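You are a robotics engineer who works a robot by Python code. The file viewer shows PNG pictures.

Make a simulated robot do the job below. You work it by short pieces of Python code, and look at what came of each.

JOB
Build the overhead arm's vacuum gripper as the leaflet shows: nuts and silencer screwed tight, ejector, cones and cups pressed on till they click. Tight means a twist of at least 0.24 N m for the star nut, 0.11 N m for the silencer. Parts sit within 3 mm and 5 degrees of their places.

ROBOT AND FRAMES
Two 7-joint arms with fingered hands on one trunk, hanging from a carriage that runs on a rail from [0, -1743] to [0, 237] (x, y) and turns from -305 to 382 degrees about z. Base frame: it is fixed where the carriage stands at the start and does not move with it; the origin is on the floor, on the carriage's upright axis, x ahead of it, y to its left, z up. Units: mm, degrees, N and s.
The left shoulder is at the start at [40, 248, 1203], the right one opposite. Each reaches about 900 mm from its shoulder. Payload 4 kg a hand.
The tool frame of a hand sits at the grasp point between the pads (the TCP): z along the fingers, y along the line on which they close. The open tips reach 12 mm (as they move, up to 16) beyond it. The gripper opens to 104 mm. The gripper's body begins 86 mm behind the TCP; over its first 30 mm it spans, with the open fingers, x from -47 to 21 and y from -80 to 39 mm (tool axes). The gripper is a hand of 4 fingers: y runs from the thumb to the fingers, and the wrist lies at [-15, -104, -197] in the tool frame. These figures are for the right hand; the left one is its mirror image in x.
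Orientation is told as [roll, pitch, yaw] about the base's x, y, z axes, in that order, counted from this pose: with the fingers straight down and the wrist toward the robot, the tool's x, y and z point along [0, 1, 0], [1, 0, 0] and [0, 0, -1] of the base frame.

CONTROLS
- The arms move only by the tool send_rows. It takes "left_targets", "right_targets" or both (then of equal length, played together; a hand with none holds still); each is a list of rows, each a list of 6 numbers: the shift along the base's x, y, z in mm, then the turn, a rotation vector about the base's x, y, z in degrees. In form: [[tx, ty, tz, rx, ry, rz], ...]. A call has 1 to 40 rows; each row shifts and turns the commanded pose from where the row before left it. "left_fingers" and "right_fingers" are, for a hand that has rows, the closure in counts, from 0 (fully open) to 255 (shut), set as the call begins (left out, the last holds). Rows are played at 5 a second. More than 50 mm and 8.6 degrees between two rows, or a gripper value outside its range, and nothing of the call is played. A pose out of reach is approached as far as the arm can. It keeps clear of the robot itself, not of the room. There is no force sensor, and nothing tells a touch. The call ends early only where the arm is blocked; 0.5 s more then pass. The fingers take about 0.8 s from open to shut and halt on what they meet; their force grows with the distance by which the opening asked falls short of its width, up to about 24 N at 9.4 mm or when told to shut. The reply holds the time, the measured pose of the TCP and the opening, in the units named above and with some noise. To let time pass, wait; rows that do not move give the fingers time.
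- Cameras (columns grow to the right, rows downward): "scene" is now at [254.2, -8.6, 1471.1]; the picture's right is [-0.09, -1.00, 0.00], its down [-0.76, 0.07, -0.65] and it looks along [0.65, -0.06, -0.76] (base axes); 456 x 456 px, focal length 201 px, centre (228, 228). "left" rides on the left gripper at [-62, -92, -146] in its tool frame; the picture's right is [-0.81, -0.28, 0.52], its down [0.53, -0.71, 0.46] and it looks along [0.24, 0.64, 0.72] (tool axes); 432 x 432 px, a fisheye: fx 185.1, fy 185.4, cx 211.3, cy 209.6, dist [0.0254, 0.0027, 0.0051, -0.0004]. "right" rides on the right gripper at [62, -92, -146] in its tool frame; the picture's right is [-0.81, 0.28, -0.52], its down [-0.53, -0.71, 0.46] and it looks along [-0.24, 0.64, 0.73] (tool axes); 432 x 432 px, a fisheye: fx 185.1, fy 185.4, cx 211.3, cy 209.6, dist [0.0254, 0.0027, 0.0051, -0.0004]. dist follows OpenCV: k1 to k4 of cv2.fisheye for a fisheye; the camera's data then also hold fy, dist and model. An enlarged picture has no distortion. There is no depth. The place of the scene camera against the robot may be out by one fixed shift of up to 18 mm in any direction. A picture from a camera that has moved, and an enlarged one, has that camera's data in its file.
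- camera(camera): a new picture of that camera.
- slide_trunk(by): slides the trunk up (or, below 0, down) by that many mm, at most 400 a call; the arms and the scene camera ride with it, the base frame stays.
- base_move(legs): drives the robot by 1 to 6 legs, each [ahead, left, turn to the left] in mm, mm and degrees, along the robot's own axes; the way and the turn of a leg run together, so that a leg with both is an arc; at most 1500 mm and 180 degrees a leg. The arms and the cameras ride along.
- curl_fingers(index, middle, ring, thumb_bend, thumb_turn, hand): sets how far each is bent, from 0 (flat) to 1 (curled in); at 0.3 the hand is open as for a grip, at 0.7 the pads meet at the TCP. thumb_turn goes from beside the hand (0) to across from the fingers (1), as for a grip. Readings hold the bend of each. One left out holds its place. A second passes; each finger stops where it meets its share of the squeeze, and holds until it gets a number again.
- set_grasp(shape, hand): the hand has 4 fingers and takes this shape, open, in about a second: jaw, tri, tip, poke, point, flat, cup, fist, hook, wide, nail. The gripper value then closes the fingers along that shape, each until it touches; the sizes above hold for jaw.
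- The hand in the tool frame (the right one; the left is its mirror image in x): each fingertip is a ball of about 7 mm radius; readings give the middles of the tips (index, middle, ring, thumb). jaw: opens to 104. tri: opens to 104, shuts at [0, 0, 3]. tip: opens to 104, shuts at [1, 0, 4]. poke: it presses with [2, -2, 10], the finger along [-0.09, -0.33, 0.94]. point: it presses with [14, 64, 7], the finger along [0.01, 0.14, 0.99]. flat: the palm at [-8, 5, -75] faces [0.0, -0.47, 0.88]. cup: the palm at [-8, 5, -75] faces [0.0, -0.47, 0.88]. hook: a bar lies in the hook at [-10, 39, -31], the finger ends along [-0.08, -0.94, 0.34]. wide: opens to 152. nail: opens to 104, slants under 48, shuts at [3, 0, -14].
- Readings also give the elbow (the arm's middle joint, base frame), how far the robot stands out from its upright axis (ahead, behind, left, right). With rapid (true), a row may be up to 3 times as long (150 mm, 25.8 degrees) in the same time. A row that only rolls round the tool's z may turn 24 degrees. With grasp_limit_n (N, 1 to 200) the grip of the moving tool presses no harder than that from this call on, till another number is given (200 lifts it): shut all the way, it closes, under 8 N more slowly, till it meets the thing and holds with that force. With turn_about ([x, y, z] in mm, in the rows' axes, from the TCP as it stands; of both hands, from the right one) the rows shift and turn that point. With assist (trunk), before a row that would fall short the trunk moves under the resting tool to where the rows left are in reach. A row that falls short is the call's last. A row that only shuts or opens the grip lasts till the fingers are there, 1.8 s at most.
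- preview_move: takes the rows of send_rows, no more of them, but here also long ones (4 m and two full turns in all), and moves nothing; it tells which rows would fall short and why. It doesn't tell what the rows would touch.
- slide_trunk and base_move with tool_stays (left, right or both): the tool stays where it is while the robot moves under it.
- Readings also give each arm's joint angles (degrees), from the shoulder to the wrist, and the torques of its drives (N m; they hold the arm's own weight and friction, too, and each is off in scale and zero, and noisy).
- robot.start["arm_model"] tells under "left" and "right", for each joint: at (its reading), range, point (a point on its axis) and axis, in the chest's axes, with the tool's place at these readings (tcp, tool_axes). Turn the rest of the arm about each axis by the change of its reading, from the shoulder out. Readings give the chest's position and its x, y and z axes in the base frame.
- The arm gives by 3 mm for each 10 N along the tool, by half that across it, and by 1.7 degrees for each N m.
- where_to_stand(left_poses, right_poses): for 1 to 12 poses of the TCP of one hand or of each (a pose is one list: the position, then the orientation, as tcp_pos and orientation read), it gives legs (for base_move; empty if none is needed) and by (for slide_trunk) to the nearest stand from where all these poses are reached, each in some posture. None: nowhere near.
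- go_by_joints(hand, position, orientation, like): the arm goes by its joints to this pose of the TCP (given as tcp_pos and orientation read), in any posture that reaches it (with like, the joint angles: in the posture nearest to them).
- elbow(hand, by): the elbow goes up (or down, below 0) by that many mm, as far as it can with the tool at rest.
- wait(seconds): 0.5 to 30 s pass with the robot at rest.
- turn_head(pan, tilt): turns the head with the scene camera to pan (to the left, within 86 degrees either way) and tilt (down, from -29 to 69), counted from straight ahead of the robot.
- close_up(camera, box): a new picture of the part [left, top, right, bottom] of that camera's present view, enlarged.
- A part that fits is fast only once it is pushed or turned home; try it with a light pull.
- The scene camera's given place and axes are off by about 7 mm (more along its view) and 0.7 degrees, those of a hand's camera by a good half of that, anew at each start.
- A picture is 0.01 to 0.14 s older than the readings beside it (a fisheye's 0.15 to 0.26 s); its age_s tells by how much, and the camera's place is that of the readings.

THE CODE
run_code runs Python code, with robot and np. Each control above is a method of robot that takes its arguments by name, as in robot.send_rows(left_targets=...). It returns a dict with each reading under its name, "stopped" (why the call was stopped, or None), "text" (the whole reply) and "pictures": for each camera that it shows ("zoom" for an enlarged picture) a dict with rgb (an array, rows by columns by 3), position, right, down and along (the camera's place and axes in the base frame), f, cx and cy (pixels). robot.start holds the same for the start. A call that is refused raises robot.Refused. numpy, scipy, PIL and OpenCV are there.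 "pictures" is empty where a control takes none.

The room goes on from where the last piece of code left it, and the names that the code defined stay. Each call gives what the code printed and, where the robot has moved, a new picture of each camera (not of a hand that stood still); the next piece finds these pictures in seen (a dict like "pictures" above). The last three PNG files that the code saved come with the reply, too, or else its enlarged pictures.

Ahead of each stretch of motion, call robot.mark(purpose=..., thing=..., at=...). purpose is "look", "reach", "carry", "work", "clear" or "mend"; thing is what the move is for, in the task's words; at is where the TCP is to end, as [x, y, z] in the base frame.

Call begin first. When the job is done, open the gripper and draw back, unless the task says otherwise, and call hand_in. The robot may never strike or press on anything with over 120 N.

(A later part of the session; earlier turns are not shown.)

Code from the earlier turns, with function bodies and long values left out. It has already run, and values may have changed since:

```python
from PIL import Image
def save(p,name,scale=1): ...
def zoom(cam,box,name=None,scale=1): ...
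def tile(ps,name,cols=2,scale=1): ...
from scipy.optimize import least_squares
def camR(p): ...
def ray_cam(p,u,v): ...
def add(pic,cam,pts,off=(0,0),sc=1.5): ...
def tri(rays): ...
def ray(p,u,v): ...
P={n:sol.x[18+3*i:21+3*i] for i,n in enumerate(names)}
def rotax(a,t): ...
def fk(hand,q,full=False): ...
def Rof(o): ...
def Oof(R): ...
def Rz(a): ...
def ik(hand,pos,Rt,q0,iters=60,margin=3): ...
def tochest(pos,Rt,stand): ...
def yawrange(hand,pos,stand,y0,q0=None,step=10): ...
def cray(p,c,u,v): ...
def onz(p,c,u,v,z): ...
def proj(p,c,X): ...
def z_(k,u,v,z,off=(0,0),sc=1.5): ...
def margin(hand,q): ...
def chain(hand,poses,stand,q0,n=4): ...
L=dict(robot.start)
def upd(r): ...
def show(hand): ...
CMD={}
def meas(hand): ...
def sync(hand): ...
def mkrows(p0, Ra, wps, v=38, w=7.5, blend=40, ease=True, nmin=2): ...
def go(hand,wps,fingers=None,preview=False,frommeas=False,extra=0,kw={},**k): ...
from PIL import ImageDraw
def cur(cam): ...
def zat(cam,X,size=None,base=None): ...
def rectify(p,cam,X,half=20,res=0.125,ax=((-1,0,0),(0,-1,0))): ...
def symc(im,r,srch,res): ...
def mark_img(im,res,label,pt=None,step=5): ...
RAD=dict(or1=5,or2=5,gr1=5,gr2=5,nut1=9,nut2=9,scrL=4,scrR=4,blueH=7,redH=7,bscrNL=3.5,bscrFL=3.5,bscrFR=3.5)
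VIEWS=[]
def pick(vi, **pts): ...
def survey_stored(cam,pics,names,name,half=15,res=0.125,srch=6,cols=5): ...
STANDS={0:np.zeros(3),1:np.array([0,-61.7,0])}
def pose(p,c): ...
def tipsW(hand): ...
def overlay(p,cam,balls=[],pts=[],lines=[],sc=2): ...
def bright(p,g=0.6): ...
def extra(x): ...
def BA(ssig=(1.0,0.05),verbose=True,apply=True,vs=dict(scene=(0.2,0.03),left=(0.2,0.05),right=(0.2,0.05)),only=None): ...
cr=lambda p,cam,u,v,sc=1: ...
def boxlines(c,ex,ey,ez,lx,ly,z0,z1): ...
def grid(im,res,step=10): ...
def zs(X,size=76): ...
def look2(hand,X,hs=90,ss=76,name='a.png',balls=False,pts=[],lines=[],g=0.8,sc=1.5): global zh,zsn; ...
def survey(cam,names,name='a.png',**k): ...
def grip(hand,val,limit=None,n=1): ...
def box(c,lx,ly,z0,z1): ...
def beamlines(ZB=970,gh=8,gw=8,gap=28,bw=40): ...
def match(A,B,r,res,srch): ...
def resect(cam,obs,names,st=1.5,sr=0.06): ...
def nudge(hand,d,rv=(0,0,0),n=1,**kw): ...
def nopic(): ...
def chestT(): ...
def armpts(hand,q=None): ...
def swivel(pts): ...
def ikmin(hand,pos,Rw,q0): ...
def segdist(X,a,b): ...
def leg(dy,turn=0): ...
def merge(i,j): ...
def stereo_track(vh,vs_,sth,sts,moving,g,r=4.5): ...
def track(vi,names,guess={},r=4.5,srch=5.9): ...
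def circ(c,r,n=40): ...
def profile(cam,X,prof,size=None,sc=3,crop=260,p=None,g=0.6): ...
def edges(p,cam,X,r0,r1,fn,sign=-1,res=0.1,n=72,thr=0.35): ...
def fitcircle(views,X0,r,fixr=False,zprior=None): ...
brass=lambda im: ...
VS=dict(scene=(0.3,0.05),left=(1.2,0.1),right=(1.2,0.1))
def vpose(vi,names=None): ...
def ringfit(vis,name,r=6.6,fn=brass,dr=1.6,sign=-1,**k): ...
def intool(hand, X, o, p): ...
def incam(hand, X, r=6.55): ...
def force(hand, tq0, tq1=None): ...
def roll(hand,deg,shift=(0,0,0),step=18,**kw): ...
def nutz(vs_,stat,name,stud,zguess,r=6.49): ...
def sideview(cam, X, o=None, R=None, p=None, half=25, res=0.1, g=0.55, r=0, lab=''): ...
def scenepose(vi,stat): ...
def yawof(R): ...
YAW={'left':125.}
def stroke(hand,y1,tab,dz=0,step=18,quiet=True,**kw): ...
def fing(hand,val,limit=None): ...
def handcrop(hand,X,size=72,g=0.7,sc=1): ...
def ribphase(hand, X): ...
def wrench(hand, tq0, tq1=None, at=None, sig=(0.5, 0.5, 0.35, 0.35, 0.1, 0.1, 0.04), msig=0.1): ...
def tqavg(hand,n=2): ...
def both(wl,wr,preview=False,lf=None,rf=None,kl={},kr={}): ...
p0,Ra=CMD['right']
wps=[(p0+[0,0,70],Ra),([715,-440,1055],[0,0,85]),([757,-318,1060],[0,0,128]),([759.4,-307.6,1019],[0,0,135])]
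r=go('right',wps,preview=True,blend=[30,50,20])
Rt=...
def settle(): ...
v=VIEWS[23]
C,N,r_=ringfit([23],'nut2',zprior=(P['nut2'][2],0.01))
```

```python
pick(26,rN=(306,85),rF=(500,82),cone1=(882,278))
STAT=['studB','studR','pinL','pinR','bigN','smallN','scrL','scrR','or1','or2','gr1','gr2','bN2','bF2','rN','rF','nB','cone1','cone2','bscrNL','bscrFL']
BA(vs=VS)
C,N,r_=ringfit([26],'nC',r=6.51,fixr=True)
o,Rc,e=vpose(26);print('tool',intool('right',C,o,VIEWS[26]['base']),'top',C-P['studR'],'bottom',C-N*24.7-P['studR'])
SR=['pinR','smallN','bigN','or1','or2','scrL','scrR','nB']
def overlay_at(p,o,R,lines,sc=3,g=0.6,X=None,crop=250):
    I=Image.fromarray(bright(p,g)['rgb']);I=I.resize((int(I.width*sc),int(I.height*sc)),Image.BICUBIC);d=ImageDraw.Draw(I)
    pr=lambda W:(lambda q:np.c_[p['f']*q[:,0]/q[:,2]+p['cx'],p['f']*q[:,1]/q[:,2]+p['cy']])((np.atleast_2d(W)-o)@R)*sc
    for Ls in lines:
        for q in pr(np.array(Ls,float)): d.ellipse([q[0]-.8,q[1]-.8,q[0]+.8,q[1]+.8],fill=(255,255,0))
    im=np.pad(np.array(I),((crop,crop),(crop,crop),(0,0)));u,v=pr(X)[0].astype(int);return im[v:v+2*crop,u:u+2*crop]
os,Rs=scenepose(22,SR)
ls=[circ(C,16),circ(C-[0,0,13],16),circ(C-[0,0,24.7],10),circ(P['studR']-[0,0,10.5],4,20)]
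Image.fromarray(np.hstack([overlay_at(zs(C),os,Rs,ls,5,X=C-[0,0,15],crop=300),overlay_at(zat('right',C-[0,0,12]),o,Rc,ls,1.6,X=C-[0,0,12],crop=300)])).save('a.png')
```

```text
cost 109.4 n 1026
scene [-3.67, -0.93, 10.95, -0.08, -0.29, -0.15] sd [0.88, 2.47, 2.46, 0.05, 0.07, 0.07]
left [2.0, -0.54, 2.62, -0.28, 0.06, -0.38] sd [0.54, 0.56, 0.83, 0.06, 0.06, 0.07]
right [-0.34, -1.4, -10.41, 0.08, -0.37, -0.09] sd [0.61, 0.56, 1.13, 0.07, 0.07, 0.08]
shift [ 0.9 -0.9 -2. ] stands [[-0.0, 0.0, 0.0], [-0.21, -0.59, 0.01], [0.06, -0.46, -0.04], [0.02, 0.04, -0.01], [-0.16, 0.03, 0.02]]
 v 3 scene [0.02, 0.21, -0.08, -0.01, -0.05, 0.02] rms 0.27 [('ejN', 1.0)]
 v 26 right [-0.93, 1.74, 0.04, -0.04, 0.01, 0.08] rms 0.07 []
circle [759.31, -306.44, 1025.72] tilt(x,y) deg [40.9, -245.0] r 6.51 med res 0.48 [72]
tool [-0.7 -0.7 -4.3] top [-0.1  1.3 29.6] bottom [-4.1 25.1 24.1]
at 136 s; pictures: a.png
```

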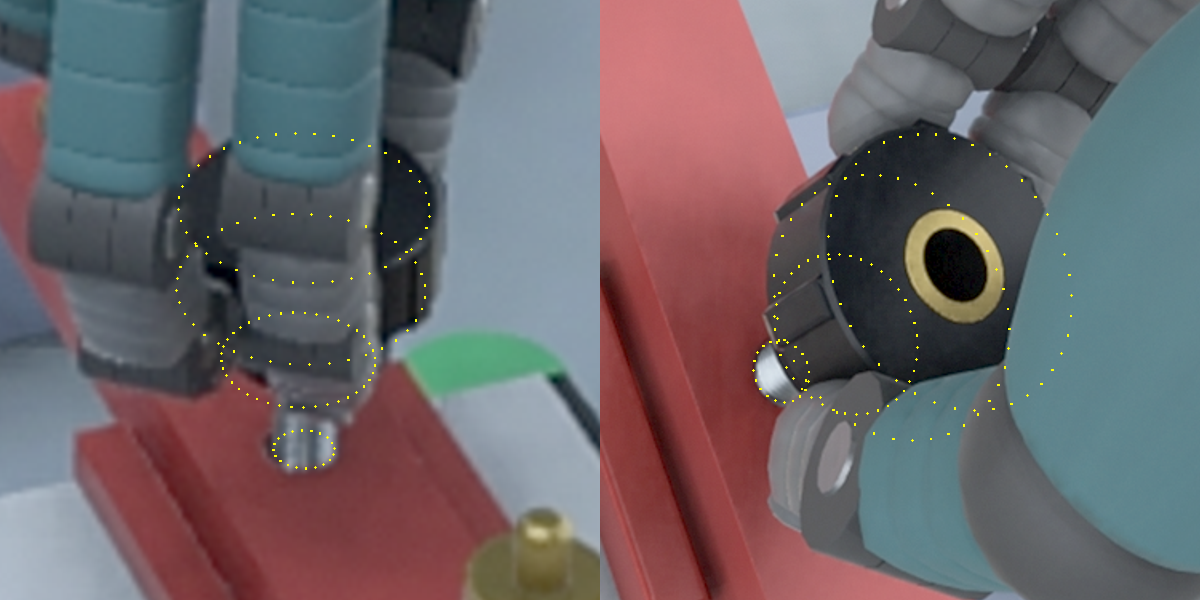

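```python
def fitcircle(views,X0,r,fixr=False,zprior=None,N0=(0,0)):
    def f(x):
        n=np.array([x[3],x[4],1]);n=n/np.linalg.norm(n);out=[]
        for k,(o,R,D,sg) in enumerate(views):
            d=D@R.T;t=((x[:3]-o)@n)/(d@n);Q=o+d*t[:,None]
            out.append((np.linalg.norm(Q-x[:3],axis=1)-x[5]-x[6+k])/sg)
        out.append(x[6:]/(0.005 if fixr else 0.03));out.append([(x[5]-r)/(0.003 if fixr else 2)])
        if zprior is not None: out.append([(x[2]-zprior[0])/zprior[1]])
        out=np.concatenate(out);k=sum(len(v[2]) for v in views)
        out[:k]=np.sign(out[:k])*1.5*np.sqrt(np.log1p((out[:k]/1.5)**2))
        return np.r_[out,(x[3:5]-N0)/0.1]
    s=least_squares(f,np.r_[X0,N0,r,np.zeros(len(views))],x_scale=np.r_[1,1,1,.02,.02,.1,np.ones(len(views))*.02])
    x=s.x;print('circle',np.round(x[:3],2).tolist(),'tilt(x,y) deg',np.round(np.degrees(x[3:5]),1).tolist(),'r %.2f'%x[5],'med res %.2f'%np.median(np.abs(s.fun)),[len(v[2]) for v in views])
    n=np.array([x[3],x[4],1]);return x[:3],n/np.linalg.norm(n),x[5]
def handring(vi,stat,Xg,r=6.51,fn=brass,sr=9,dr=1.6,sign=-1):
    hand=VIEWS[vi]['cam'];ob=track(vi,stat);ks=[k for k in stat if ob[k][4]>0.9]
    o,R,e=resect(hand,ob,ks,1.5,0.12);Xs=Xg-e[:3]
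    p=zat(hand,Xs);a,b,c=symc(rectify(p,hand,Xs,15+max(0,sr-9)),sr,5,0.125);D=edges(p,hand,Xs+[-a,-b,0],r-dr,r+dr,fn,sign)
    C,N,_=fitcircle([(o,R,D,0.04)],Xg,r,fixr=True);print('resect',np.round(e,2).tolist(),ks,'tool',intool(hand,C,o,p));return C,N
HR=['rN','rF','or1','or2','gr1','gr2','bscrNL']
C,N=handring(26,HR,C)
tq0=tqavg('right',0)
nudge('right',[0.1,-1.3,-3.5],n=2);settle()
C,N=handring(26,HR,C+[0.1,-1.3,-3.5]);print(C-P['studR']);nopic()
```

```text
circle [759.29, -306.07, 1025.61] tilt(x,y) deg [0.9, 0.6] r 6.51 med res 0.43 [72]
resect [-0.99, 2.14, 0.01, -0.07, 0.01, 0.09] ['rN', 'rF', 'or1', 'or2', 'gr1', 'gr2', 'bscrNL'] tool [-0.9 -0.6 -4.2]
err [-0.2  0.8  1.2] [0.0, 0.28, -0.3]
t 137.2 right [759.3, -308.1, 1016.7] [0.2, -0.2, 134.7] w 24.5 q [100.0, 101.2, -94.8, 58.4, 120.1, -109.1, -110.8]
   tips [[8.9, 18.0, 3.6], [-7.7, 20.8, 4.1], [-25.3, -3.6, -66.0], [0.6, -21.6, 3.2]] tq [3.85, -4.0, 8.49, 0.29, 0.63, -0.31, 0.07]
circle [758.74, -306.6, 1020.88] tilt(x,y) deg [0.7, 0.2] r 6.51 med res 0.48 [72]
resect [-1.89, 1.36, 0.99, -0.06, 0.0, -0.08] ['rN', 'rF', 'or1', 'or2', 'gr1', 'gr2', 'bscrNL'] tool [-1.5 -0.3 -3.9]
[-0.7  1.2 24.8]
at 138 s; pictures: scene, right, z.png
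```

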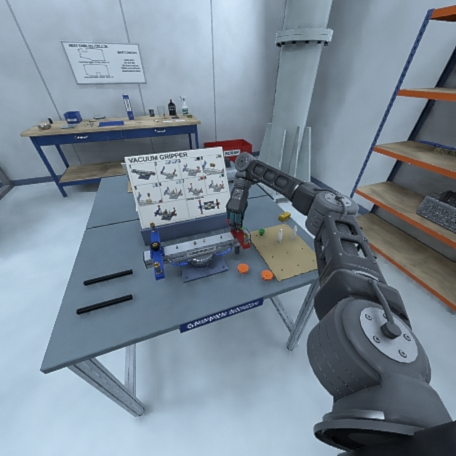

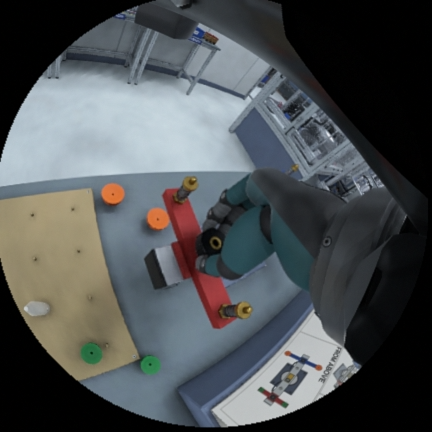

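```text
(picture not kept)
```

```python
tq0=np.array([4.5,-4.0,8.5,0.15,0.58,-0.3,0.12])
r=upd(robot.send_rows(right_targets=[[0.6,-1.1,0,0,0,0],[0,0,-1.5,0,0,0],[0,0,-2,0,0,0],[0,0,-2,0,0,0],[0,0,-1.5,0,0,0]]));CMD['right']=(CMD['right'][0]+[0.6,-1.1,-7],CMD['right'][1]);settle();show('right')
C,N=handring(26,HR,np.array([759.4,-307.6,1015.5]));print(C-P['studR'],CMD['right'][0]);wrench('right',tq0);nopic()
```

```text
t 139.7 right [759.2, -308.9, 1010.3] [0.0, -0.1, 134.7] w 24.4 q [99.6, 101.2, -95.7, 58.2, 120.6, -108.2, -111.6]
   tips [[9.0, 18.9, 4.2], [-8.6, 18.6, 4.2], [-25.3, -3.6, -66.0], [2.2, -20.9, 3.2]] tq [4.15, -2.35, 7.83, -0.98, 0.23, -0.5, 0.14]
circle [759.06, -306.83, 1015.16] tilt(x,y) deg [-0.2, -0.7] r 6.51 med res 0.50 [72]
resect [-1.38, 1.71, 1.46, -0.13, -0.02, -0.01] ['rN', 'rF', 'or1', 'or2', 'gr1', 'gr2', 'bscrNL'] tool [-0.4 -0.1 -4.5]
[-0.3  0.9 19.1] [ 760.1 -310.  1008.5]
F [-0.1 -2.6 -0.5] M [0.09, 0.01, -0.03] sd Fz 1.0 Mz 0.07
at 140 s; pictures: scene, right, z.png
```

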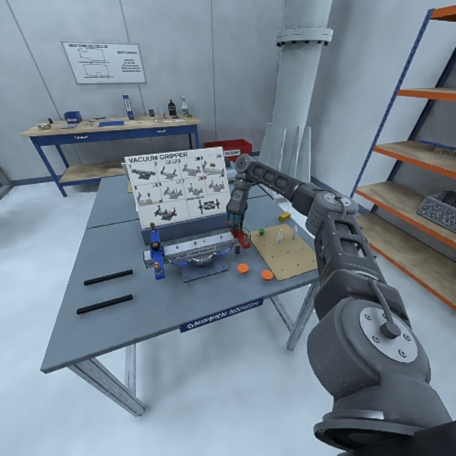

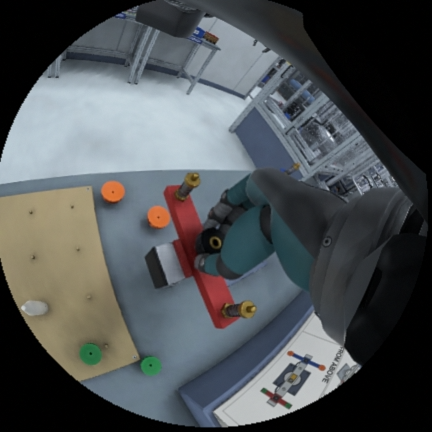

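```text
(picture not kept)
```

```python
robot.mark(purpose='work',thing='second star nut',at=[759.4,-307.6,1006])
nudge('right',[0,0.5,-1.5]);wrench('right',tq0)
YAW['right']=135.
TABR=[(140,760.0,-309.5),(0,759.4,-307.8),(-140,759.4,-307.6)]
Xn=np.array([759.4,-307.6,1015.])
h0=ribphase('right',Xn)
stroke('right',0,TABR,dz=-0.3);settle();h1=ribphase('right',Xn);print(incam('right',Xn,6.51)[0],L['right_fingertips'])
nutz(22,SR,'nC',P['studR'],1015)
stroke('right',-135,TABR,dz=-0.3);settle();h2=ribphase('right',Xn);print(incam('right',Xn,6.51)[0],L['right_fingertips'])
t1=L['right_joint torques'];nutz(22,SR,'nC',P['studR'],1014.5)
fing('right',140);print(incam('right',Xn,6.51)[0]);wrench('right',L['right_joint torques'],t1)
tile([h0,h1,h2],'b.png',3,1.4);look2('right',Xn,hs=100,ss=50,name='a.png')
```

```text
err [-0.8  0.7  1.2] [0.14, 0.14, -0.3]
t 140.2 right [759.3, -308.8, 1008.2] [0.0, -0.2, 134.7] w 23.7 q [99.5, 101.2, -95.9, 58.2, 120.9, -108.0, -111.7]
   tips [[9.0, 18.9, 4.2], [-8.6, 18.6, 4.2], [-25.3, -3.6, -66.0], [1.7, -22.0, 3.6]] tq [3.44, -3.59, 7.78, -0.91, 0.07, -0.33, 0.07]
F [ 0.8 -1.9 -1.7] M [0.0, 0.03, 0.06] sd Fz 1.0 Mz 0.07
yaw 0 cmd [ 759.4 -307.8 1006.7] err [0.4 0.9 1.8] [0.2, -0.5, -0.1] tq [-1.26, 2.82, 9.65, -2.32, -0.31, -0.21, -0.01] w 22.8 ["right joints allow a turn about the tool's z of: [140.0, -150.0]"]
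circle [760.56, -307.78, 1015.13] tilt(x,y) deg [-0.6, -0.3] r 6.51 med res 0.37 [72]
[-0.7 -1.  -5.7] [[10.0, 18.1, 3.0], [-8.6, 18.6, 4.2], [-25.3, -3.6, -66.0], [0.0, -21.0, 3.8]]
nC top z 1014.89 side miss 0.81 c 0.40 ['pinR', 'smallN', 'bigN', 'or1', 'or2', 'scrL', 'scrR', 'nB']
yaw -135 cmd [ 759.4 -307.6 1006.4] err [ 0.4 -0.2  1. ] [-0.35, -0.07, -0.5] tq [7.89, 18.49, 8.32, -1.97, 0.69, -1.03, -0.03] w 23.1 ["right joints allow a turn about the tool's z of: [30.0, -150.0]"]
circle [762.09, -308.03, 1014.9] tilt(x,y) deg [0.2, -0.4] r 6.51 med res 0.47 [72]
[ 0.7 -2.  -6.3] [[8.1, 17.6, 2.7], [-9.0, 17.8, 3.8], [-25.3, -3.6, -66.0], [1.9, -22.0, 2.7]]
nC top z 1013.18 side miss -1.29 c 0.28 ['pinR', 'smallN', 'bigN', 'or1', 'or2', 'scrL', 'scrR', 'nB']
fingers 140 err [0.1 0.8 2.4] w 47.8 tq [8.06, 19.46, 7.61, -3.18, -0.16, -0.64, 0.04] tips [[8.2, 30.7, 4.6], [-8.8, 30.8, 4.4], [0.6, -31.9, 2.6]]
circle [761.42, -307.64, 1015.39] tilt(x,y) deg [0.5, -0.7] r 6.51 med res 0.52 [72]
[ 1.8 -0.9 -6.8]
F [-3.   2.5  0.9] M [0.0, 0.01, -0.05] sd Fz 0.7 Mz 0.07
at 147 s; pictures: scene, right, b.png, a.png
```

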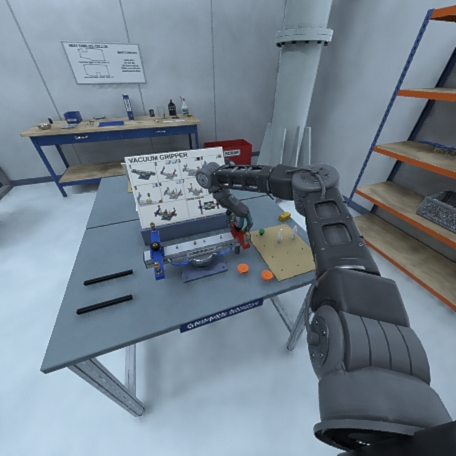

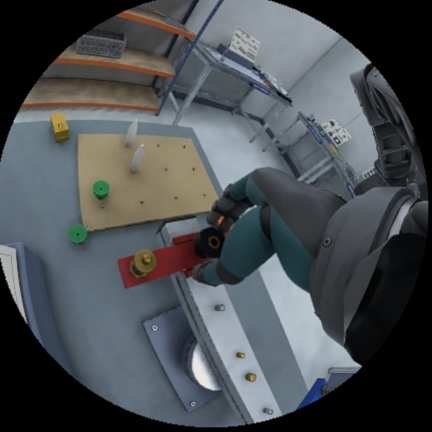

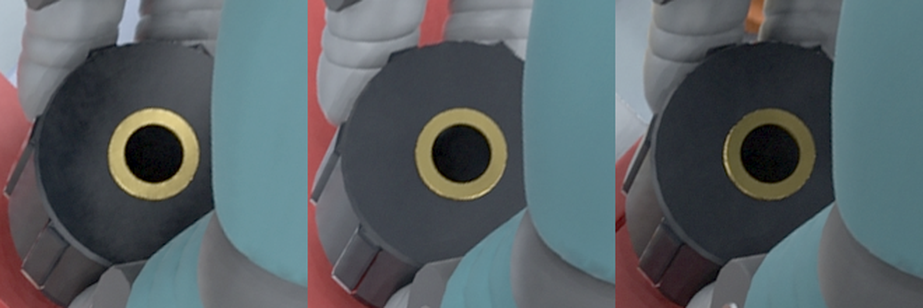

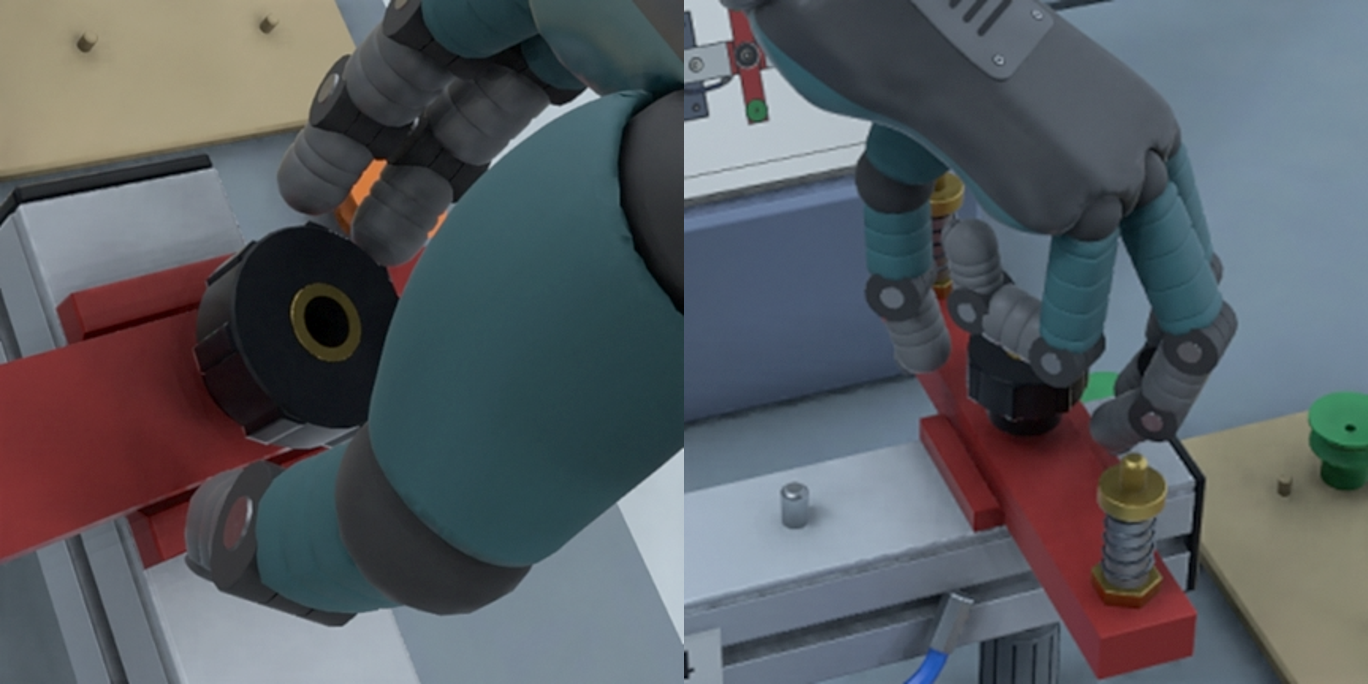

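```python
X0=np.array([*P['studR'][:2],1000.])
o,R=scenepose(22,SR);sv=[sideview('scene',X0,o,R,r=10)]
sv.append(sideview('scene',np.array([*P['nB'][:2],1000.]),o,R,r=10,lab='blue'))
tile(sv,'a.png',2)
show('right');print(L['right_elbow'])
print(robot.preview_move(right_targets=[[0,0,0,0,0,22.5]]*12)['text'])
```

```text
t 147.4 right [759.5, -306.8, 1008.8] [0.2, 0.0, -135.2] w 47.8 q [7.7, 101.8, -23.9, 70.3, 100.0, -115.8, 169.4]
   tips [[8.2, 30.7, 4.6], [-8.8, 30.8, 4.4], [-25.4, -7.2, -55.3], [0.6, -31.9, 2.6]] tq [8.06, 19.46, 7.61, -3.18, -0.16, -0.64, 0.04]
[521.3, -399.0, 1260.7]
every row is in reach
right fingertips at the last pose, as now bent (base frame): [[731.0, -291.0, 1004.0], [744.0, -279.0, 1004.0], [782.0, -295.0, 1064.0], [782.0, -330.0, 1005.0]]
at 147 s; pictures: scene, a.png
```

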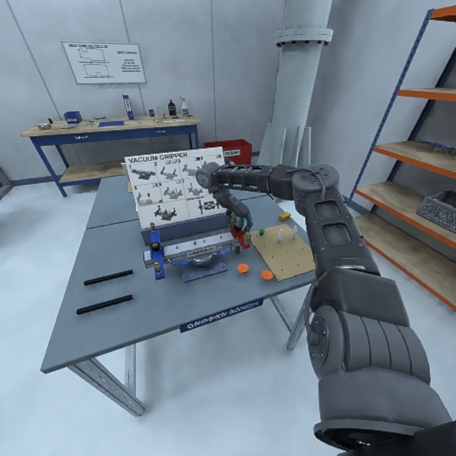

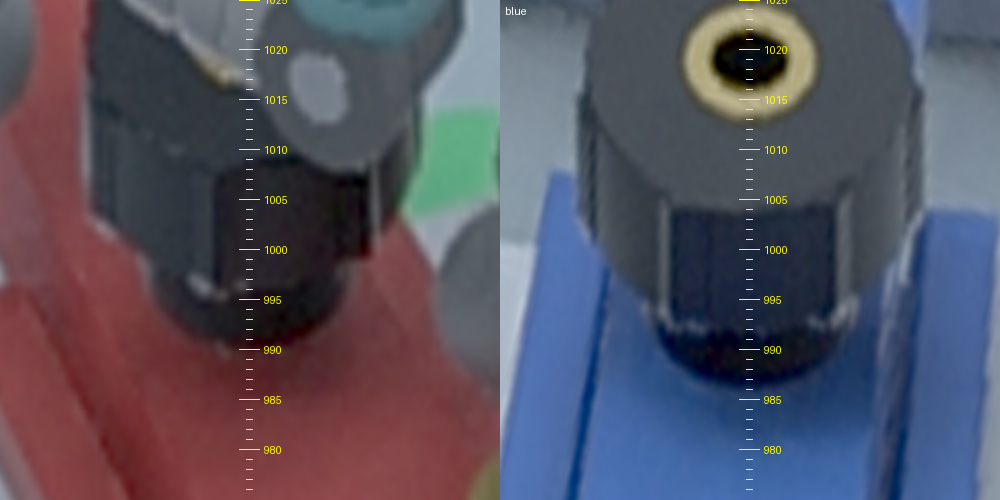

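```python
TABR=[(140,759.8,-309.3),(0,759.6,-307.6),(-140,760.8,-308.9)]
hs=[]
for k in range(2):
    stroke('right',135,TABR,dz=2.0 if k==0 else 0,step=23)
    fing('right',255);hs.append(ribphase('right',Xn));print(incam('right',Xn,6.51)[0])
    stroke('right',-135,TABR,dz=-0.93);t1=L['right_joint torques']
    fing('right',140);hs.append(ribphase('right',Xn));wrench('right',L['right_joint torques'],t1);print(incam('right',Xn,6.51)[0])
    Xn[2]-=0.93
    o,R=scenepose(22,SR);sv.append(sideview('scene',X0,o,R,r=10))
tile(hs,'b.png',4,1.4);tile([sv[0]]+sv[-2:],'a.png',3)
```

```text
yaw 135 cmd [ 759.8 -309.2 1008.4] err [-0.2  0.3  2. ] [0.28, 0.14, 0.3] tq [3.97, 2.66, 8.6, -1.12, 0.44, -0.38, 0.17] w 47.8 ["right joints allow a turn about the tool's z of: [120.0, -20.0]"]
fingers 255 err [-1.7 -0.2  1.1] w 28.1 tq [4.07, 2.81, 8.34, -1.65, 0.59, -0.5, 0.15] tips [[9.5, 20.4, 4.3], [-8.7, 21.1, 3.8], [0.3, -22.1, 3.4]]
circle [760.69, -308.33, 1012.6] tilt(x,y) deg [0.6, -0.6] r 6.51 med res 0.46 [69]
[-2.1 -0.4 -2.7]
yaw -135 cmd [ 760.8 -308.9 1007.5] err [ 1.1 -0.   2. ] [-0.21, -0.07, -0.2] tq [8.37, 16.37, 4.06, -4.76, 0.04, -1.87, 0.1] w 23.6 ["right joints allow a turn about the tool's z of: [30.0, -140.0]"]
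fingers 140 err [ 0.7 -0.7 -0.6] w 46.3 tq [9.19, 18.23, 5.76, -5.81, -0.22, -0.63, 0.04] tips [[8.8, 30.2, 4.2], [-8.4, 30.9, 3.9], [-0.3, -31.7, 2.9]]
F [-5.7 -2.6 -0.7] M [0.02, 0.01, -0.11] sd Fz 0.7 Mz 0.07
circle [760.65, -307.72, 1013.19] tilt(x,y) deg [0.8, -0.6] r 6.51 med res 0.42 [72]
[-1.9 -1.6 -4.5]
yaw 135 cmd [ 759.8 -309.2 1007.5] err [-0.5  1.6  1.4] [0.42, -0.14, 0.1] tq [3.85, 3.12, 8.48, -0.81, 0.53, -0.23, 0.2] w 46.9 ["right joints allow a turn about the tool's z of: [120.0, -20.0]"]
fingers 255 err [-0.6  1.8  1.2] w 22.7 tq [4.29, 4.13, 8.55, -0.91, 0.49, -0.37, 0.1] tips [[9.0, 17.9, 4.2], [-7.1, 20.8, 4.5], [-0.1, -20.8, 3.2]]
circle [760.29, -308.15, 1012.63] tilt(x,y) deg [0.7, -0.9] r 6.51 med res 0.46 [72]
[-1.5 -0.2 -3. ]
yaw -135 cmd [ 760.8 -308.9 1006.5] err [-0.8 -0.3  1.9] [-0.14, 0.14, -0.6] tq [8.55, 17.26, 5.38, -4.88, -0.33, -0.65, 0.1] w 21.6 ["right joints allow a turn about the tool's z of: [30.0, -140.0]"]
fingers 140 err [-0.7 -0.3  1.7] w 47.8 tq [8.99, 17.92, 5.22, -5.53, -0.23, -0.62, 0.08] tips [[10.2, 31.5, 3.8], [-8.6, 31.5, 3.5], [-0.1, -32.1, 2.8]]
F [-0.5 -0.2 -1. ] M [-0.07, -0.03, 0.03] sd Fz 0.7 Mz 0.07
circle [761.35, -307.23, 1012.56] tilt(x,y) deg [0.6, -0.5] r 6.51 med res 0.46 [72]
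[-1.2 -1.2 -4. ]
at 168 s; pictures: scene, b.png, a.png
```

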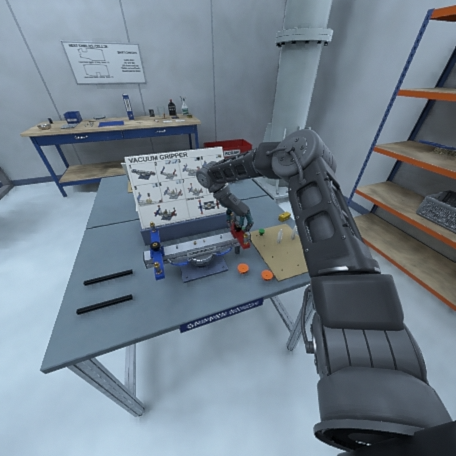

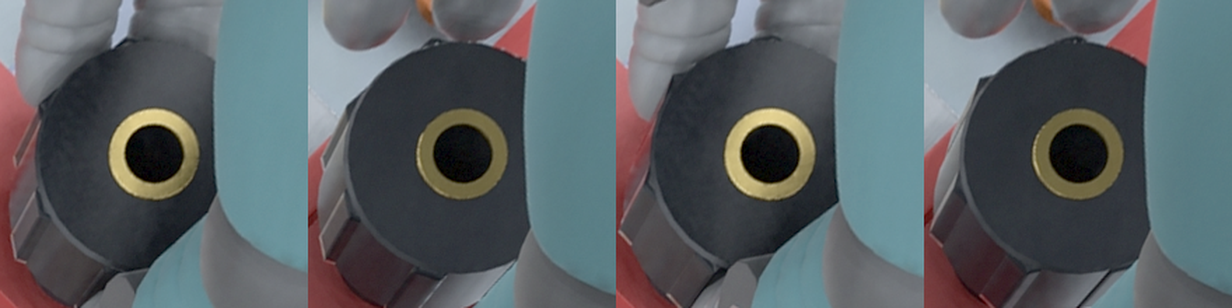

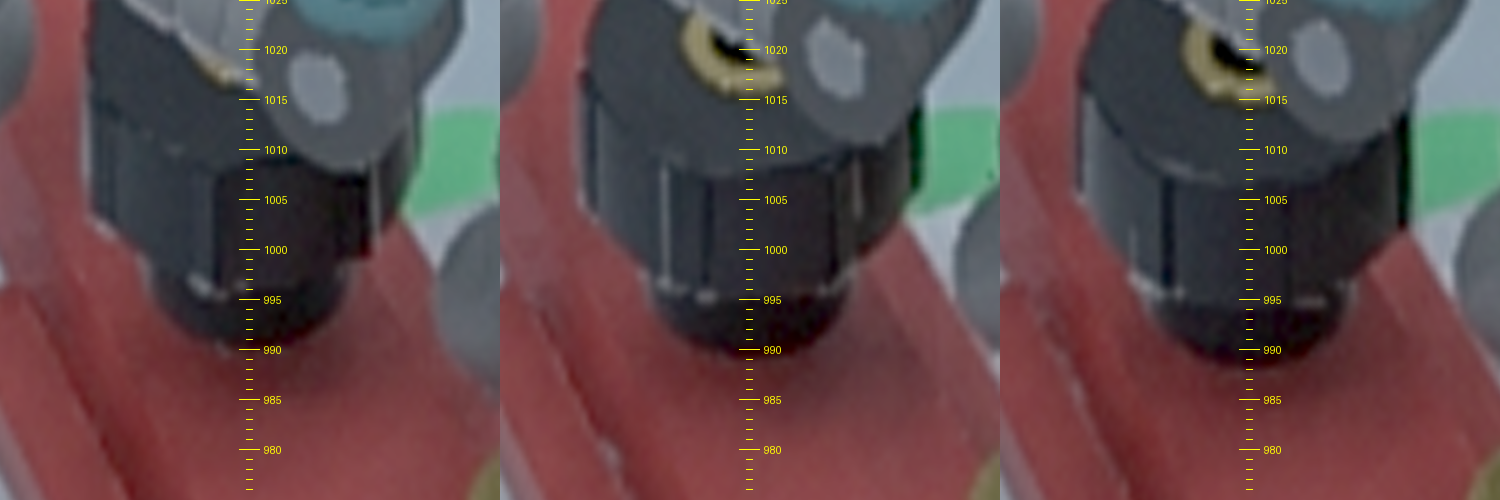

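```python
TABR=[(140,759.8,-309.0),(0,759.6,-307.6),(-140,760.3,-308.4)]
hs=[]
stroke('right',135,TABR,dz=-0.5,step=23)
fing('right',255);hs.append(ribphase('right',Xn))
stroke('right',-135,TABR,dz=-0.93);t1=L['right_joint torques']
fing('right',140);hs.append(ribphase('right',Xn));tfree=L['right_joint torques'];wrench('right',tfree,t1);Xn[2]-=0.93
o,R=scenepose(22,SR);sv.append(sideview('scene',X0,o,R,r=10))
stroke('right',135,TABR,dz=0,step=23)
fing('right',255);hs.append(ribphase('right',Xn))
stroke('right',-135,TABR,dz=-0.93);settle();hs.append(ribphase('right',Xn));wrench('right',tfree);print(L['right_fingertips'])
o,R=scenepose(22,SR);sv.append(sideview('scene',X0,o,R,r=10))
tile(hs,'b.png',4,1.4);tile(sv[-2:],'a.png',2)
```

```text
yaw 135 cmd [ 759.8 -308.9 1006. ] err [0.  0.3 1.2] [0.42, 0.28, -0.0] tq [3.94, 3.85, 8.55, -1.4, 0.49, -0.41, 0.21] w 47.8 ["right joints allow a turn about the tool's z of: [120.0, -20.0]"]
fingers 255 err [0.  0.3 0.7] w 26.4 tq [4.14, 3.89, 8.22, -1.52, 0.64, -0.28, 0.06] tips [[8.6, 20.0, 3.9], [-9.3, 21.1, 3.2], [-0.6, -21.6, 2.8]]
yaw -135 cmd [ 760.3 -308.4 1005.1] err [ 0.7 -0.4  0.4] [-0.28, -0.14, -0.2] tq [8.34, 16.36, 3.57, -5.67, -0.66, -0.97, 0.16] w 22.2 ["right joints allow a turn about the tool's z of: [30.0, -140.0]"]
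fingers 140 err [ 0.1 -1.3  0.1] w 48.1 tq [9.11, 17.87, 4.87, -5.32, -0.17, -0.6, 0.07] tips [[8.8, 29.5, 3.8], [-8.9, 31.3, 4.2], [-0.5, -31.4, 3.3]]
F [-0.7 -3.4 -1. ] M [0.01, 0.02, -0.03] sd Fz 0.7 Mz 0.07
yaw 135 cmd [ 759.8 -308.9 1005.1] err [-0.9  0.4  0.9] [0.14, 0.28, 0.0] tq [3.91, 3.83, 8.18, -1.0, 0.53, -0.31, 0.16] w 47.8 ["right joints allow a turn about the tool's z of: [120.0, -20.0]"]
fingers 255 err [-0.5 -0.9  0.6] w 27.7 tq [4.44, 3.56, 8.53, -1.45, 0.51, -0.24, 0.1] tips [[8.0, 19.7, 4.6], [-10.1, 20.4, 3.7], [-0.3, -20.9, 1.5]]
yaw -135 cmd [ 760.3 -308.4 1004.2] err [-0.4  0.9  0.4] [0.07, 0.07, -0.3] tq [8.58, 16.67, 4.53, -5.05, -0.32, -0.48, 0.04] w 24.0 ["right joints allow a turn about the tool's z of: [30.0, -140.0]"]
F [ 0.1 -0.3 -2. ] M [-0.02, -0.02, -0.03] sd Fz 0.7 Mz 0.07
[[8.4, 18.5, 2.7], [-9.1, 19.9, 4.8], [-25.9, -4.2, -65.9], [-0.5, -20.9, 2.1]]
at 187 s; pictures: scene, right, b.png, a.png
```

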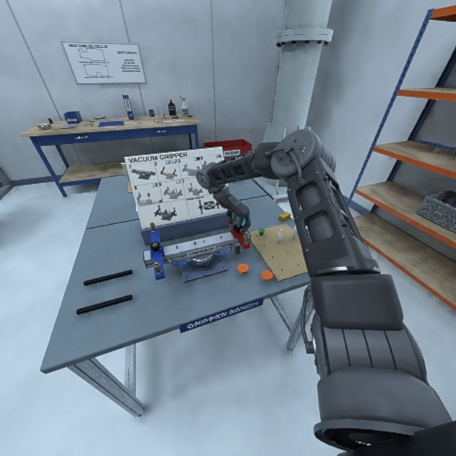

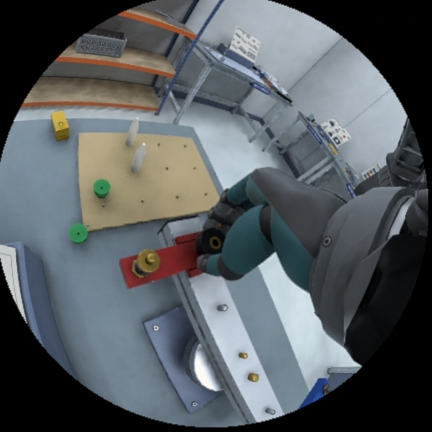

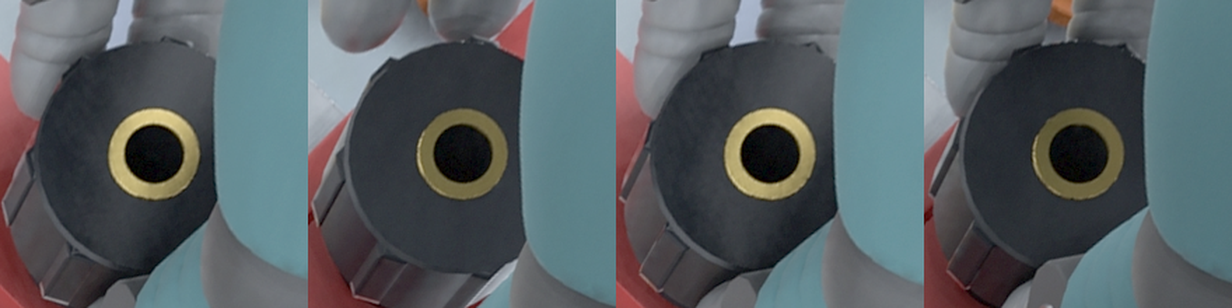

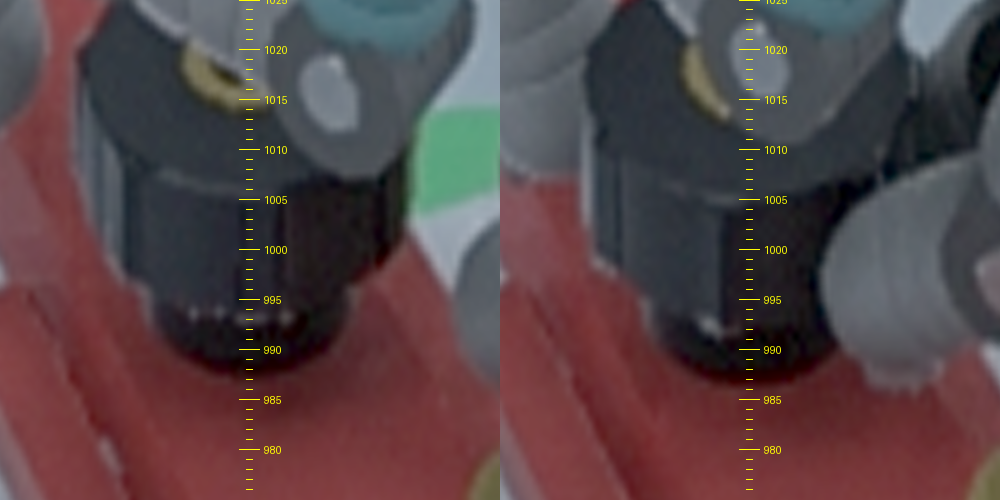

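```python
LOG=[]
_upd=upd
def upd(r):
    _upd(r)
    if 'right_joint angles' in r: LOG.append((r['t'],r['right_joint angles'],r['right_joint torques'],r['right_grip_width']))
    return r
fing('right',140);Xn[2]=1010.8
stroke('right',110,TABR,dz=0.3,step=23)
fing('right',255);hs=[ribphase('right',Xn)]
for y in (-10,-45):
    stroke('right',y,TABR,dz=-0.2);settle();hs.append(ribphase('right',Xn));print(L['right_fingertips'])
tile(hs,'b.png',3,1.6)
```

```text
fingers 140 err [ 1.1  0.3 -1.9] w 47.9 tq [9.35, 18.05, 4.7, -5.5, -0.31, -0.63, 0.14] tips [[9.2, 29.4, 3.4], [-8.8, 31.3, 3.9], [-0.1, -32.4, 1.9]]
yaw 110 cmd [ 759.8 -308.7 1004.5] err [-0.4 -1.7  0.3] [0.26, -0.12, -0.3] tq [2.04, 2.7, 9.62, -1.3, 0.57, -0.08, 0.15] w 47.6 ["right joints allow a turn about the tool's z of: [90.0, -40.0]"]
fingers 255 err [-0.4 -1.3  0.4] w 26.1 tq [2.43, 3.15, 9.24, -1.72, 0.46, -0.09, 0.15] tips [[7.9, 19.6, 3.7], [-8.9, 19.7, 3.6], [-0.5, -21.2, 3.3]]
yaw -10 cmd [ 759.6 -307.7 1004.3] err [0.2 1.8 0.3] [0.24, -0.35, -0.1] tq [2.17, 14.4, 6.09, -5.52, -0.23, -0.37, 0.04] w 27.0 ["right joints allow a turn about the tool's z of: [150.0, -20.0]"]
[[9.2, 18.9, 3.9], [-8.8, 20.1, 4.2], [-25.6, -3.8, -66.4], [-1.0, -21.5, 2.7]]
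yaw -45 cmd [ 759.8 -307.9 1004.1] err [1.  0.8 0.7] [0.21, -0.35, 0.1] tq [3.87, 15.62, 5.79, -5.46, -0.3, -1.25, 0.21] w 24.4 ["right joints allow a turn about the tool's z of: [100.0, -50.0]"]
[[9.7, 18.1, 3.6], [-8.5, 19.4, 3.9], [-25.6, -3.8, -66.4], [-2.7, -21.0, 2.2]]
at 198 s; pictures: scene, right, b.png
```

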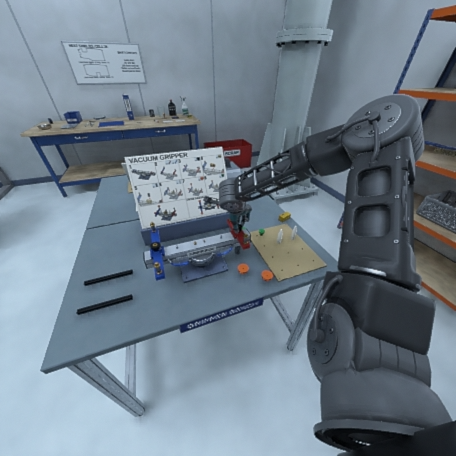

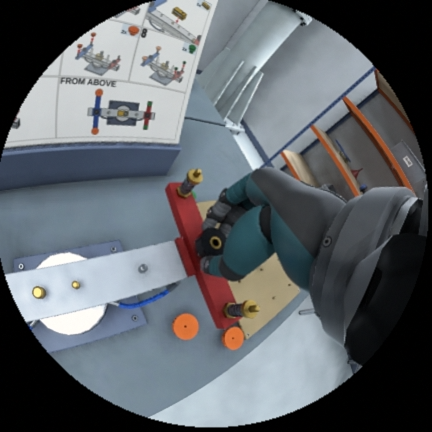

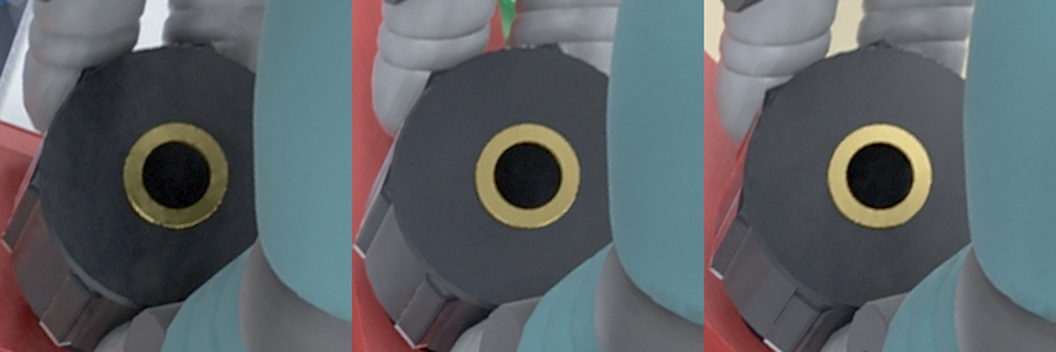

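```python
stroke('right',-75,TABR,dz=0,step=10)
t1=tqavg('right');hs=hs[-1:]+[ribphase('right',Xn)];print(np.round(t1,2).tolist(),L['right_fingertips'])
pos1=meas('right')[0]+meas('right')[1]@incam('right',Xn,6.51)[0]*[1,1,0]
tile(hs,'b.png',2,1.6)
def gravfit(hand,data):
    # link weights at the joints' points, fitted to free-air readings
    def feats(q):
        p,R,pts,axs=fk(hand,q,True);g=np.array([0,0,9.81e-3]);F=np.zeros((7,0))
        cols=[]
        def col(c,upto): 
            v=np.einsum('ij,ij->i',axs,np.cross(c-pts,g));v[upto:]=0;return v
        cols+=[col(pts[3],3),col(pts[5],5),col(pts[6],6),col(p,7),col(p+R[:,0]*100,7)-col(p,7),col(p+R[:,1]*100,7)-col(p,7),col(p+R[:,2]*100,7)-col(p,7),col(pts[3]+axs[3]*100,3)-col(pts[3],3),col(pts[5]+axs[5]*100,5)-col(pts[5],5),col(pts[3]+np.cross(axs[3],axs[2])*100,3)-col(pts[3],3)]
        return np.array(cols).T
    Fs=[feats(q) for q,t in data];Ts=np.array([t for q,t in data]);sg=np.array([0.5,0.5,0.35,0.35,0.08,0.08,0.04])
    def f(x):
        return np.r_[np.concatenate([((F@x[:10])*(1+x[10:17])+x[17:]-t)/sg for F,t in zip(Fs,Ts)]),x[10:17]/0.06,x[17:]/(sg*2),x[:10]/5]
    s=least_squares(f,np.zeros(24));x=s.x
    print('rms',np.round(np.sqrt((s.fun[:7*len(Fs)].reshape(-1,7)**2).mean(0))*sg,2).tolist(),'scale',np.round(x[10:17],2).tolist())
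    return lambda q:(feats(q)@x[:10])*(1+x[10:17])+x[17:]
GD=[([21.2,110.9,4.8,125.8,100.2,-68.9,37.6],[7.2,10.3,8.35,-4.8,-0.31,0.55,0.12]),([108.1,142.8,-68.2,95.1,91.0,-88.8,-20.3],[-7.2,-5.4,8.6,1.5,0.25,0.71,0.13]),([123.4,143.9,-98.0,80.9,94.8,-80.4,-63.5],[-5.5,-10.3,8.5,3.0,0.5,0.31,0.12]),([100.2,101,-94.3,58.2,119.8,-109.7,-110.5],[4.6,-4.0,8.5,-0.1,0.58,-0.25,0.12]),([7.7,101.8,-23.9,70.3,100.0,-115.8,169.4],[8.06,19.46,7.61,-3.18,-0.16,-0.64,0.04])]
GD+=[(q,t) for _,q,t,w in LOG if w>45]
G=gravfit('right',GD);print(np.round(G(L['right_joint angles']),2).tolist())
wrench('right',G(L['right_joint angles']),t1,at=pos1+[0,0,1003-pos1[2]]);
```

```text
yaw -75 cmd [ 760.  -308.  1004.1] err [0.7 0.1 0.9] [0.1, 0.03, 0.8] tq [5.47, 17.32, 5.57, -5.02, -0.34, -1.5, 0.35] w 24.4 ["right joints allow a turn about the tool's z of: [70.0, -80.0]"]
[5.86, 17.46, 5.45, -5.18, -0.38, -1.36, 0.39] [[10.7, 17.9, 2.7], [-8.5, 19.4, 3.9], [-25.6, -3.8, -66.4], [-2.7, -20.9, 2.1]]
circle [761.68, -308.09, 1007.91] tilt(x,y) deg [0.4, 0.4] r 6.51 med res 0.35 [72]
rms [0.25, 0.26, 0.28, 0.19, 0.04, 0.03, 0.03] scale [-0.0, -0.01, 0.02, 0.0, -0.02, 0.02, 0.0]
[6.26, 16.89, 6.58, -4.78, -0.54, -0.37, 0.12]
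F [-2.  -2.5  1.3] M [-0.02, 0.0, -0.42] sd Fz 0.8 Mz 0.07
at 200 s; pictures: scene, right, b.png
```

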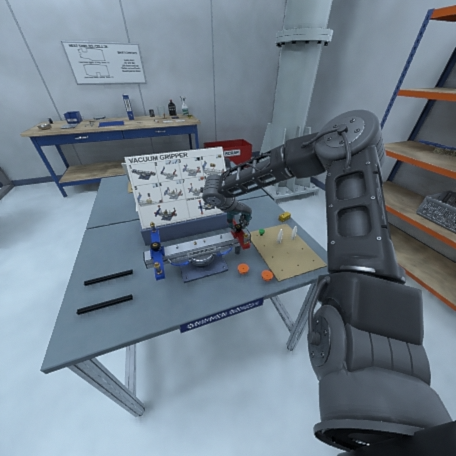

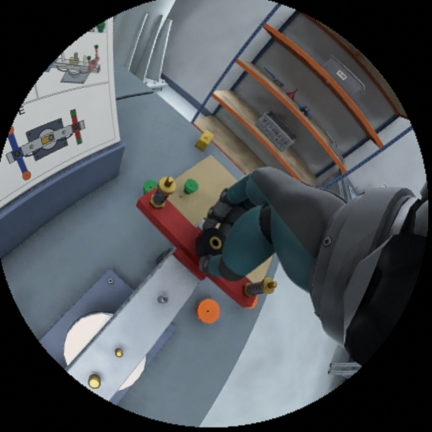

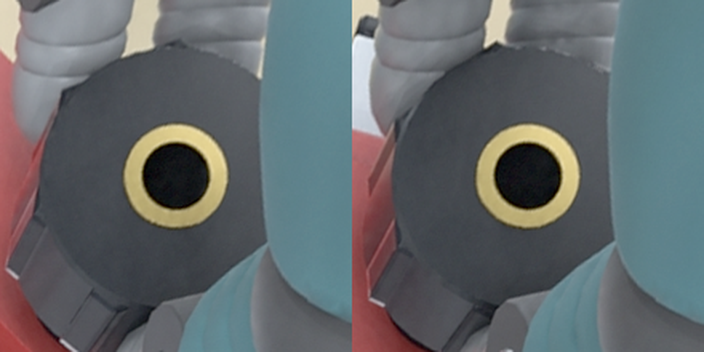

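```python
robot.mark(purpose='clear',thing='second star nut',at=[760,-312,1070])
fing('right',140);t0_=tqavg('right',1);wrench('right',t0_,t1,at=pos1+[0,0,1003-pos1[2]]);GD.append((L['right_joint angles'],t0_))
p0,Ra=CMD['right']
robot.mark(purpose='reach',thing='ejector',at=[922,-646.5,874])
go('right',[(p0+[0,0,45],Ra),(p0+[10,-30,65],[0,0,-73.6])],blend=20,v=30)
r=upd(robot.base_move(legs=[leg(-285)]));show('right');print(L['chest position'],L['chest axes'])
STAND=5;STANDS[5]=np.array(L['chest position'])*[1,1,0];sync('right');sync('left')
wps=[([920,-645,985],[0,0,-73.6]),([922,-646.5,925],[0,0,-73.6])]
go('right',wps+[([922,-646.5,873],[0,0,-73.6])],preview=True)
```

```text
fingers 140 err [0.5 0.1 0.4] w 47.8 tq [5.95, 15.87, 7.06, -5.31, -0.54, -0.38, 0.08] tips [[9.5, 29.7, 3.1], [-8.0, 31.8, 3.9], [-0.5, -32.9, 2.9]]
F [-2.  -2.8  1.3] M [0.01, -0.02, -0.43] sd Fz 0.8 Mz 0.07
rows 5 err [0.3 0.1 2.8] [0.03, -0.1, 0.1]
["right joints allow a turn about the tool's z of: [100.0, -210.0]"]
t 203.1 right [770.3, -337.9, 1071.9] [0.1, 0.0, -73.5] w 47.8 q [16.0, 129.8, -46.3, 96.5, 93.9, -81.6, 119.5]
   tips [[9.5, 29.7, 3.1], [-8.0, 31.8, 3.9], [-24.6, -6.4, -56.3], [-0.5, -32.9, 2.9]] tq [5.13, 16.25, 6.92, -5.23, -0.64, -0.23, 0.07]
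t 205.5 right [772.7, -622.5, 1070.0] [0.1, 0.0, -73.5] w 47.8 q [15.9, 129.8, -46.2, 96.5, 93.9, -81.6, 119.6]
   tips [[9.5, 29.7, 3.1], [-8.0, 31.8, 3.9], [-24.6, -6.4, -56.3], [-0.5, -32.9, 2.9]] tq [5.16, 15.62, 7.27, -5.37, -0.54, -0.31, 0.12]
[-0.1, -452.5, 1204.6] [[0.4986, 0.8668, 0.0002], [-0.8668, 0.4986, -0.0001], [-0.0002, -0.0001, 1.0]]
10 rows: every row is in reach
right fingertips at the last pose, as now bent (base frame): [[939.0, -674.0, 870.0], [923.0, -680.0, 869.0], [896.0, -648.0, 929.0], [913.0, -617.0, 870.0]]
at 205 s; pictures: scene, right, left
```

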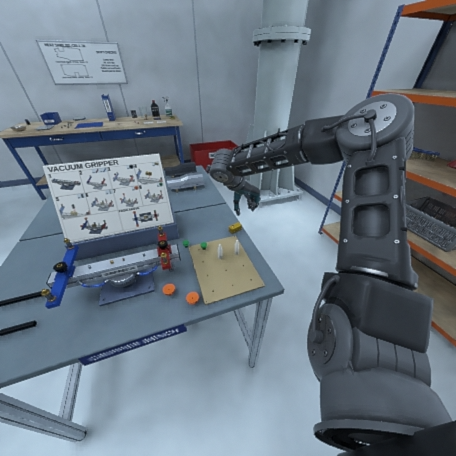

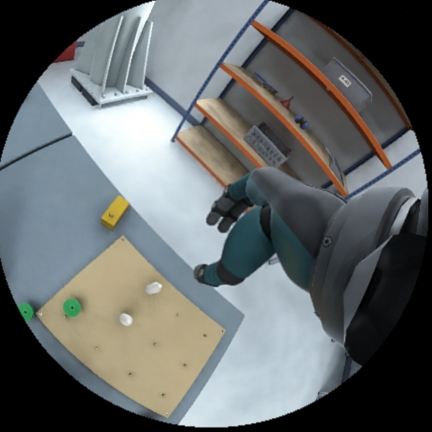

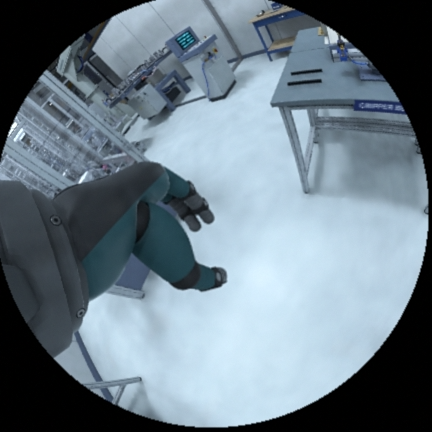

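```python
go('right',wps,fingers=50,blend=30);settle()
survey('right',['ejN','gr1','gr2','bscrFR','bscrFL','cone1','cone2'],'a.png',srch=6,cols=4,half=12);
survey('scene',['ejN','gr1','gr2','or1','or2','cone1','cone2','scrR'],'b.png',srch=6,cols=4,half=12);
Xt=np.array([922,-646.5,882.]);ze=zat('right',Xt-[0,0,10],110);zes=zs(Xt)
tile([mark_img(rectify(bright(p,0.7),c_,Xt,50,0.17),0.17,c_,step=10) for p,c_ in((ze,'right'),(zes,'scene'))],'c.png',2)
```

```text
rows 8 err [-0.6  1.2  0.2] [0.03, -0.1, 0.1]
["right joints allow a turn about the tool's z of: [0.0, -10.0]"]
t 207.9 right [921.4, -645.3, 925.2] [0.1, 0.0, -73.5] w 82.5 q [-52.5, 105.2, 9.8, 45.6, 90.4, -72.2, 103.4]
   tips [[9.2, 49.8, 3.5], [-7.7, 48.0, 4.2], [-24.6, -6.4, -56.3], [0.1, -50.2, 2.7]] tq [10.58, 13.15, 4.8, -5.67, -0.64, -0.14, 0.18]
view 27 right ['ejN', 'gr2', 'bscrFR', 'cone1', 'cone2']
view 28 scene ['ejN', 'gr1', 'gr2', 'or1', 'or2', 'cone1', 'cone2', 'scrR']
at 208 s; pictures: scene, right, a.png, b.png, c.png
```

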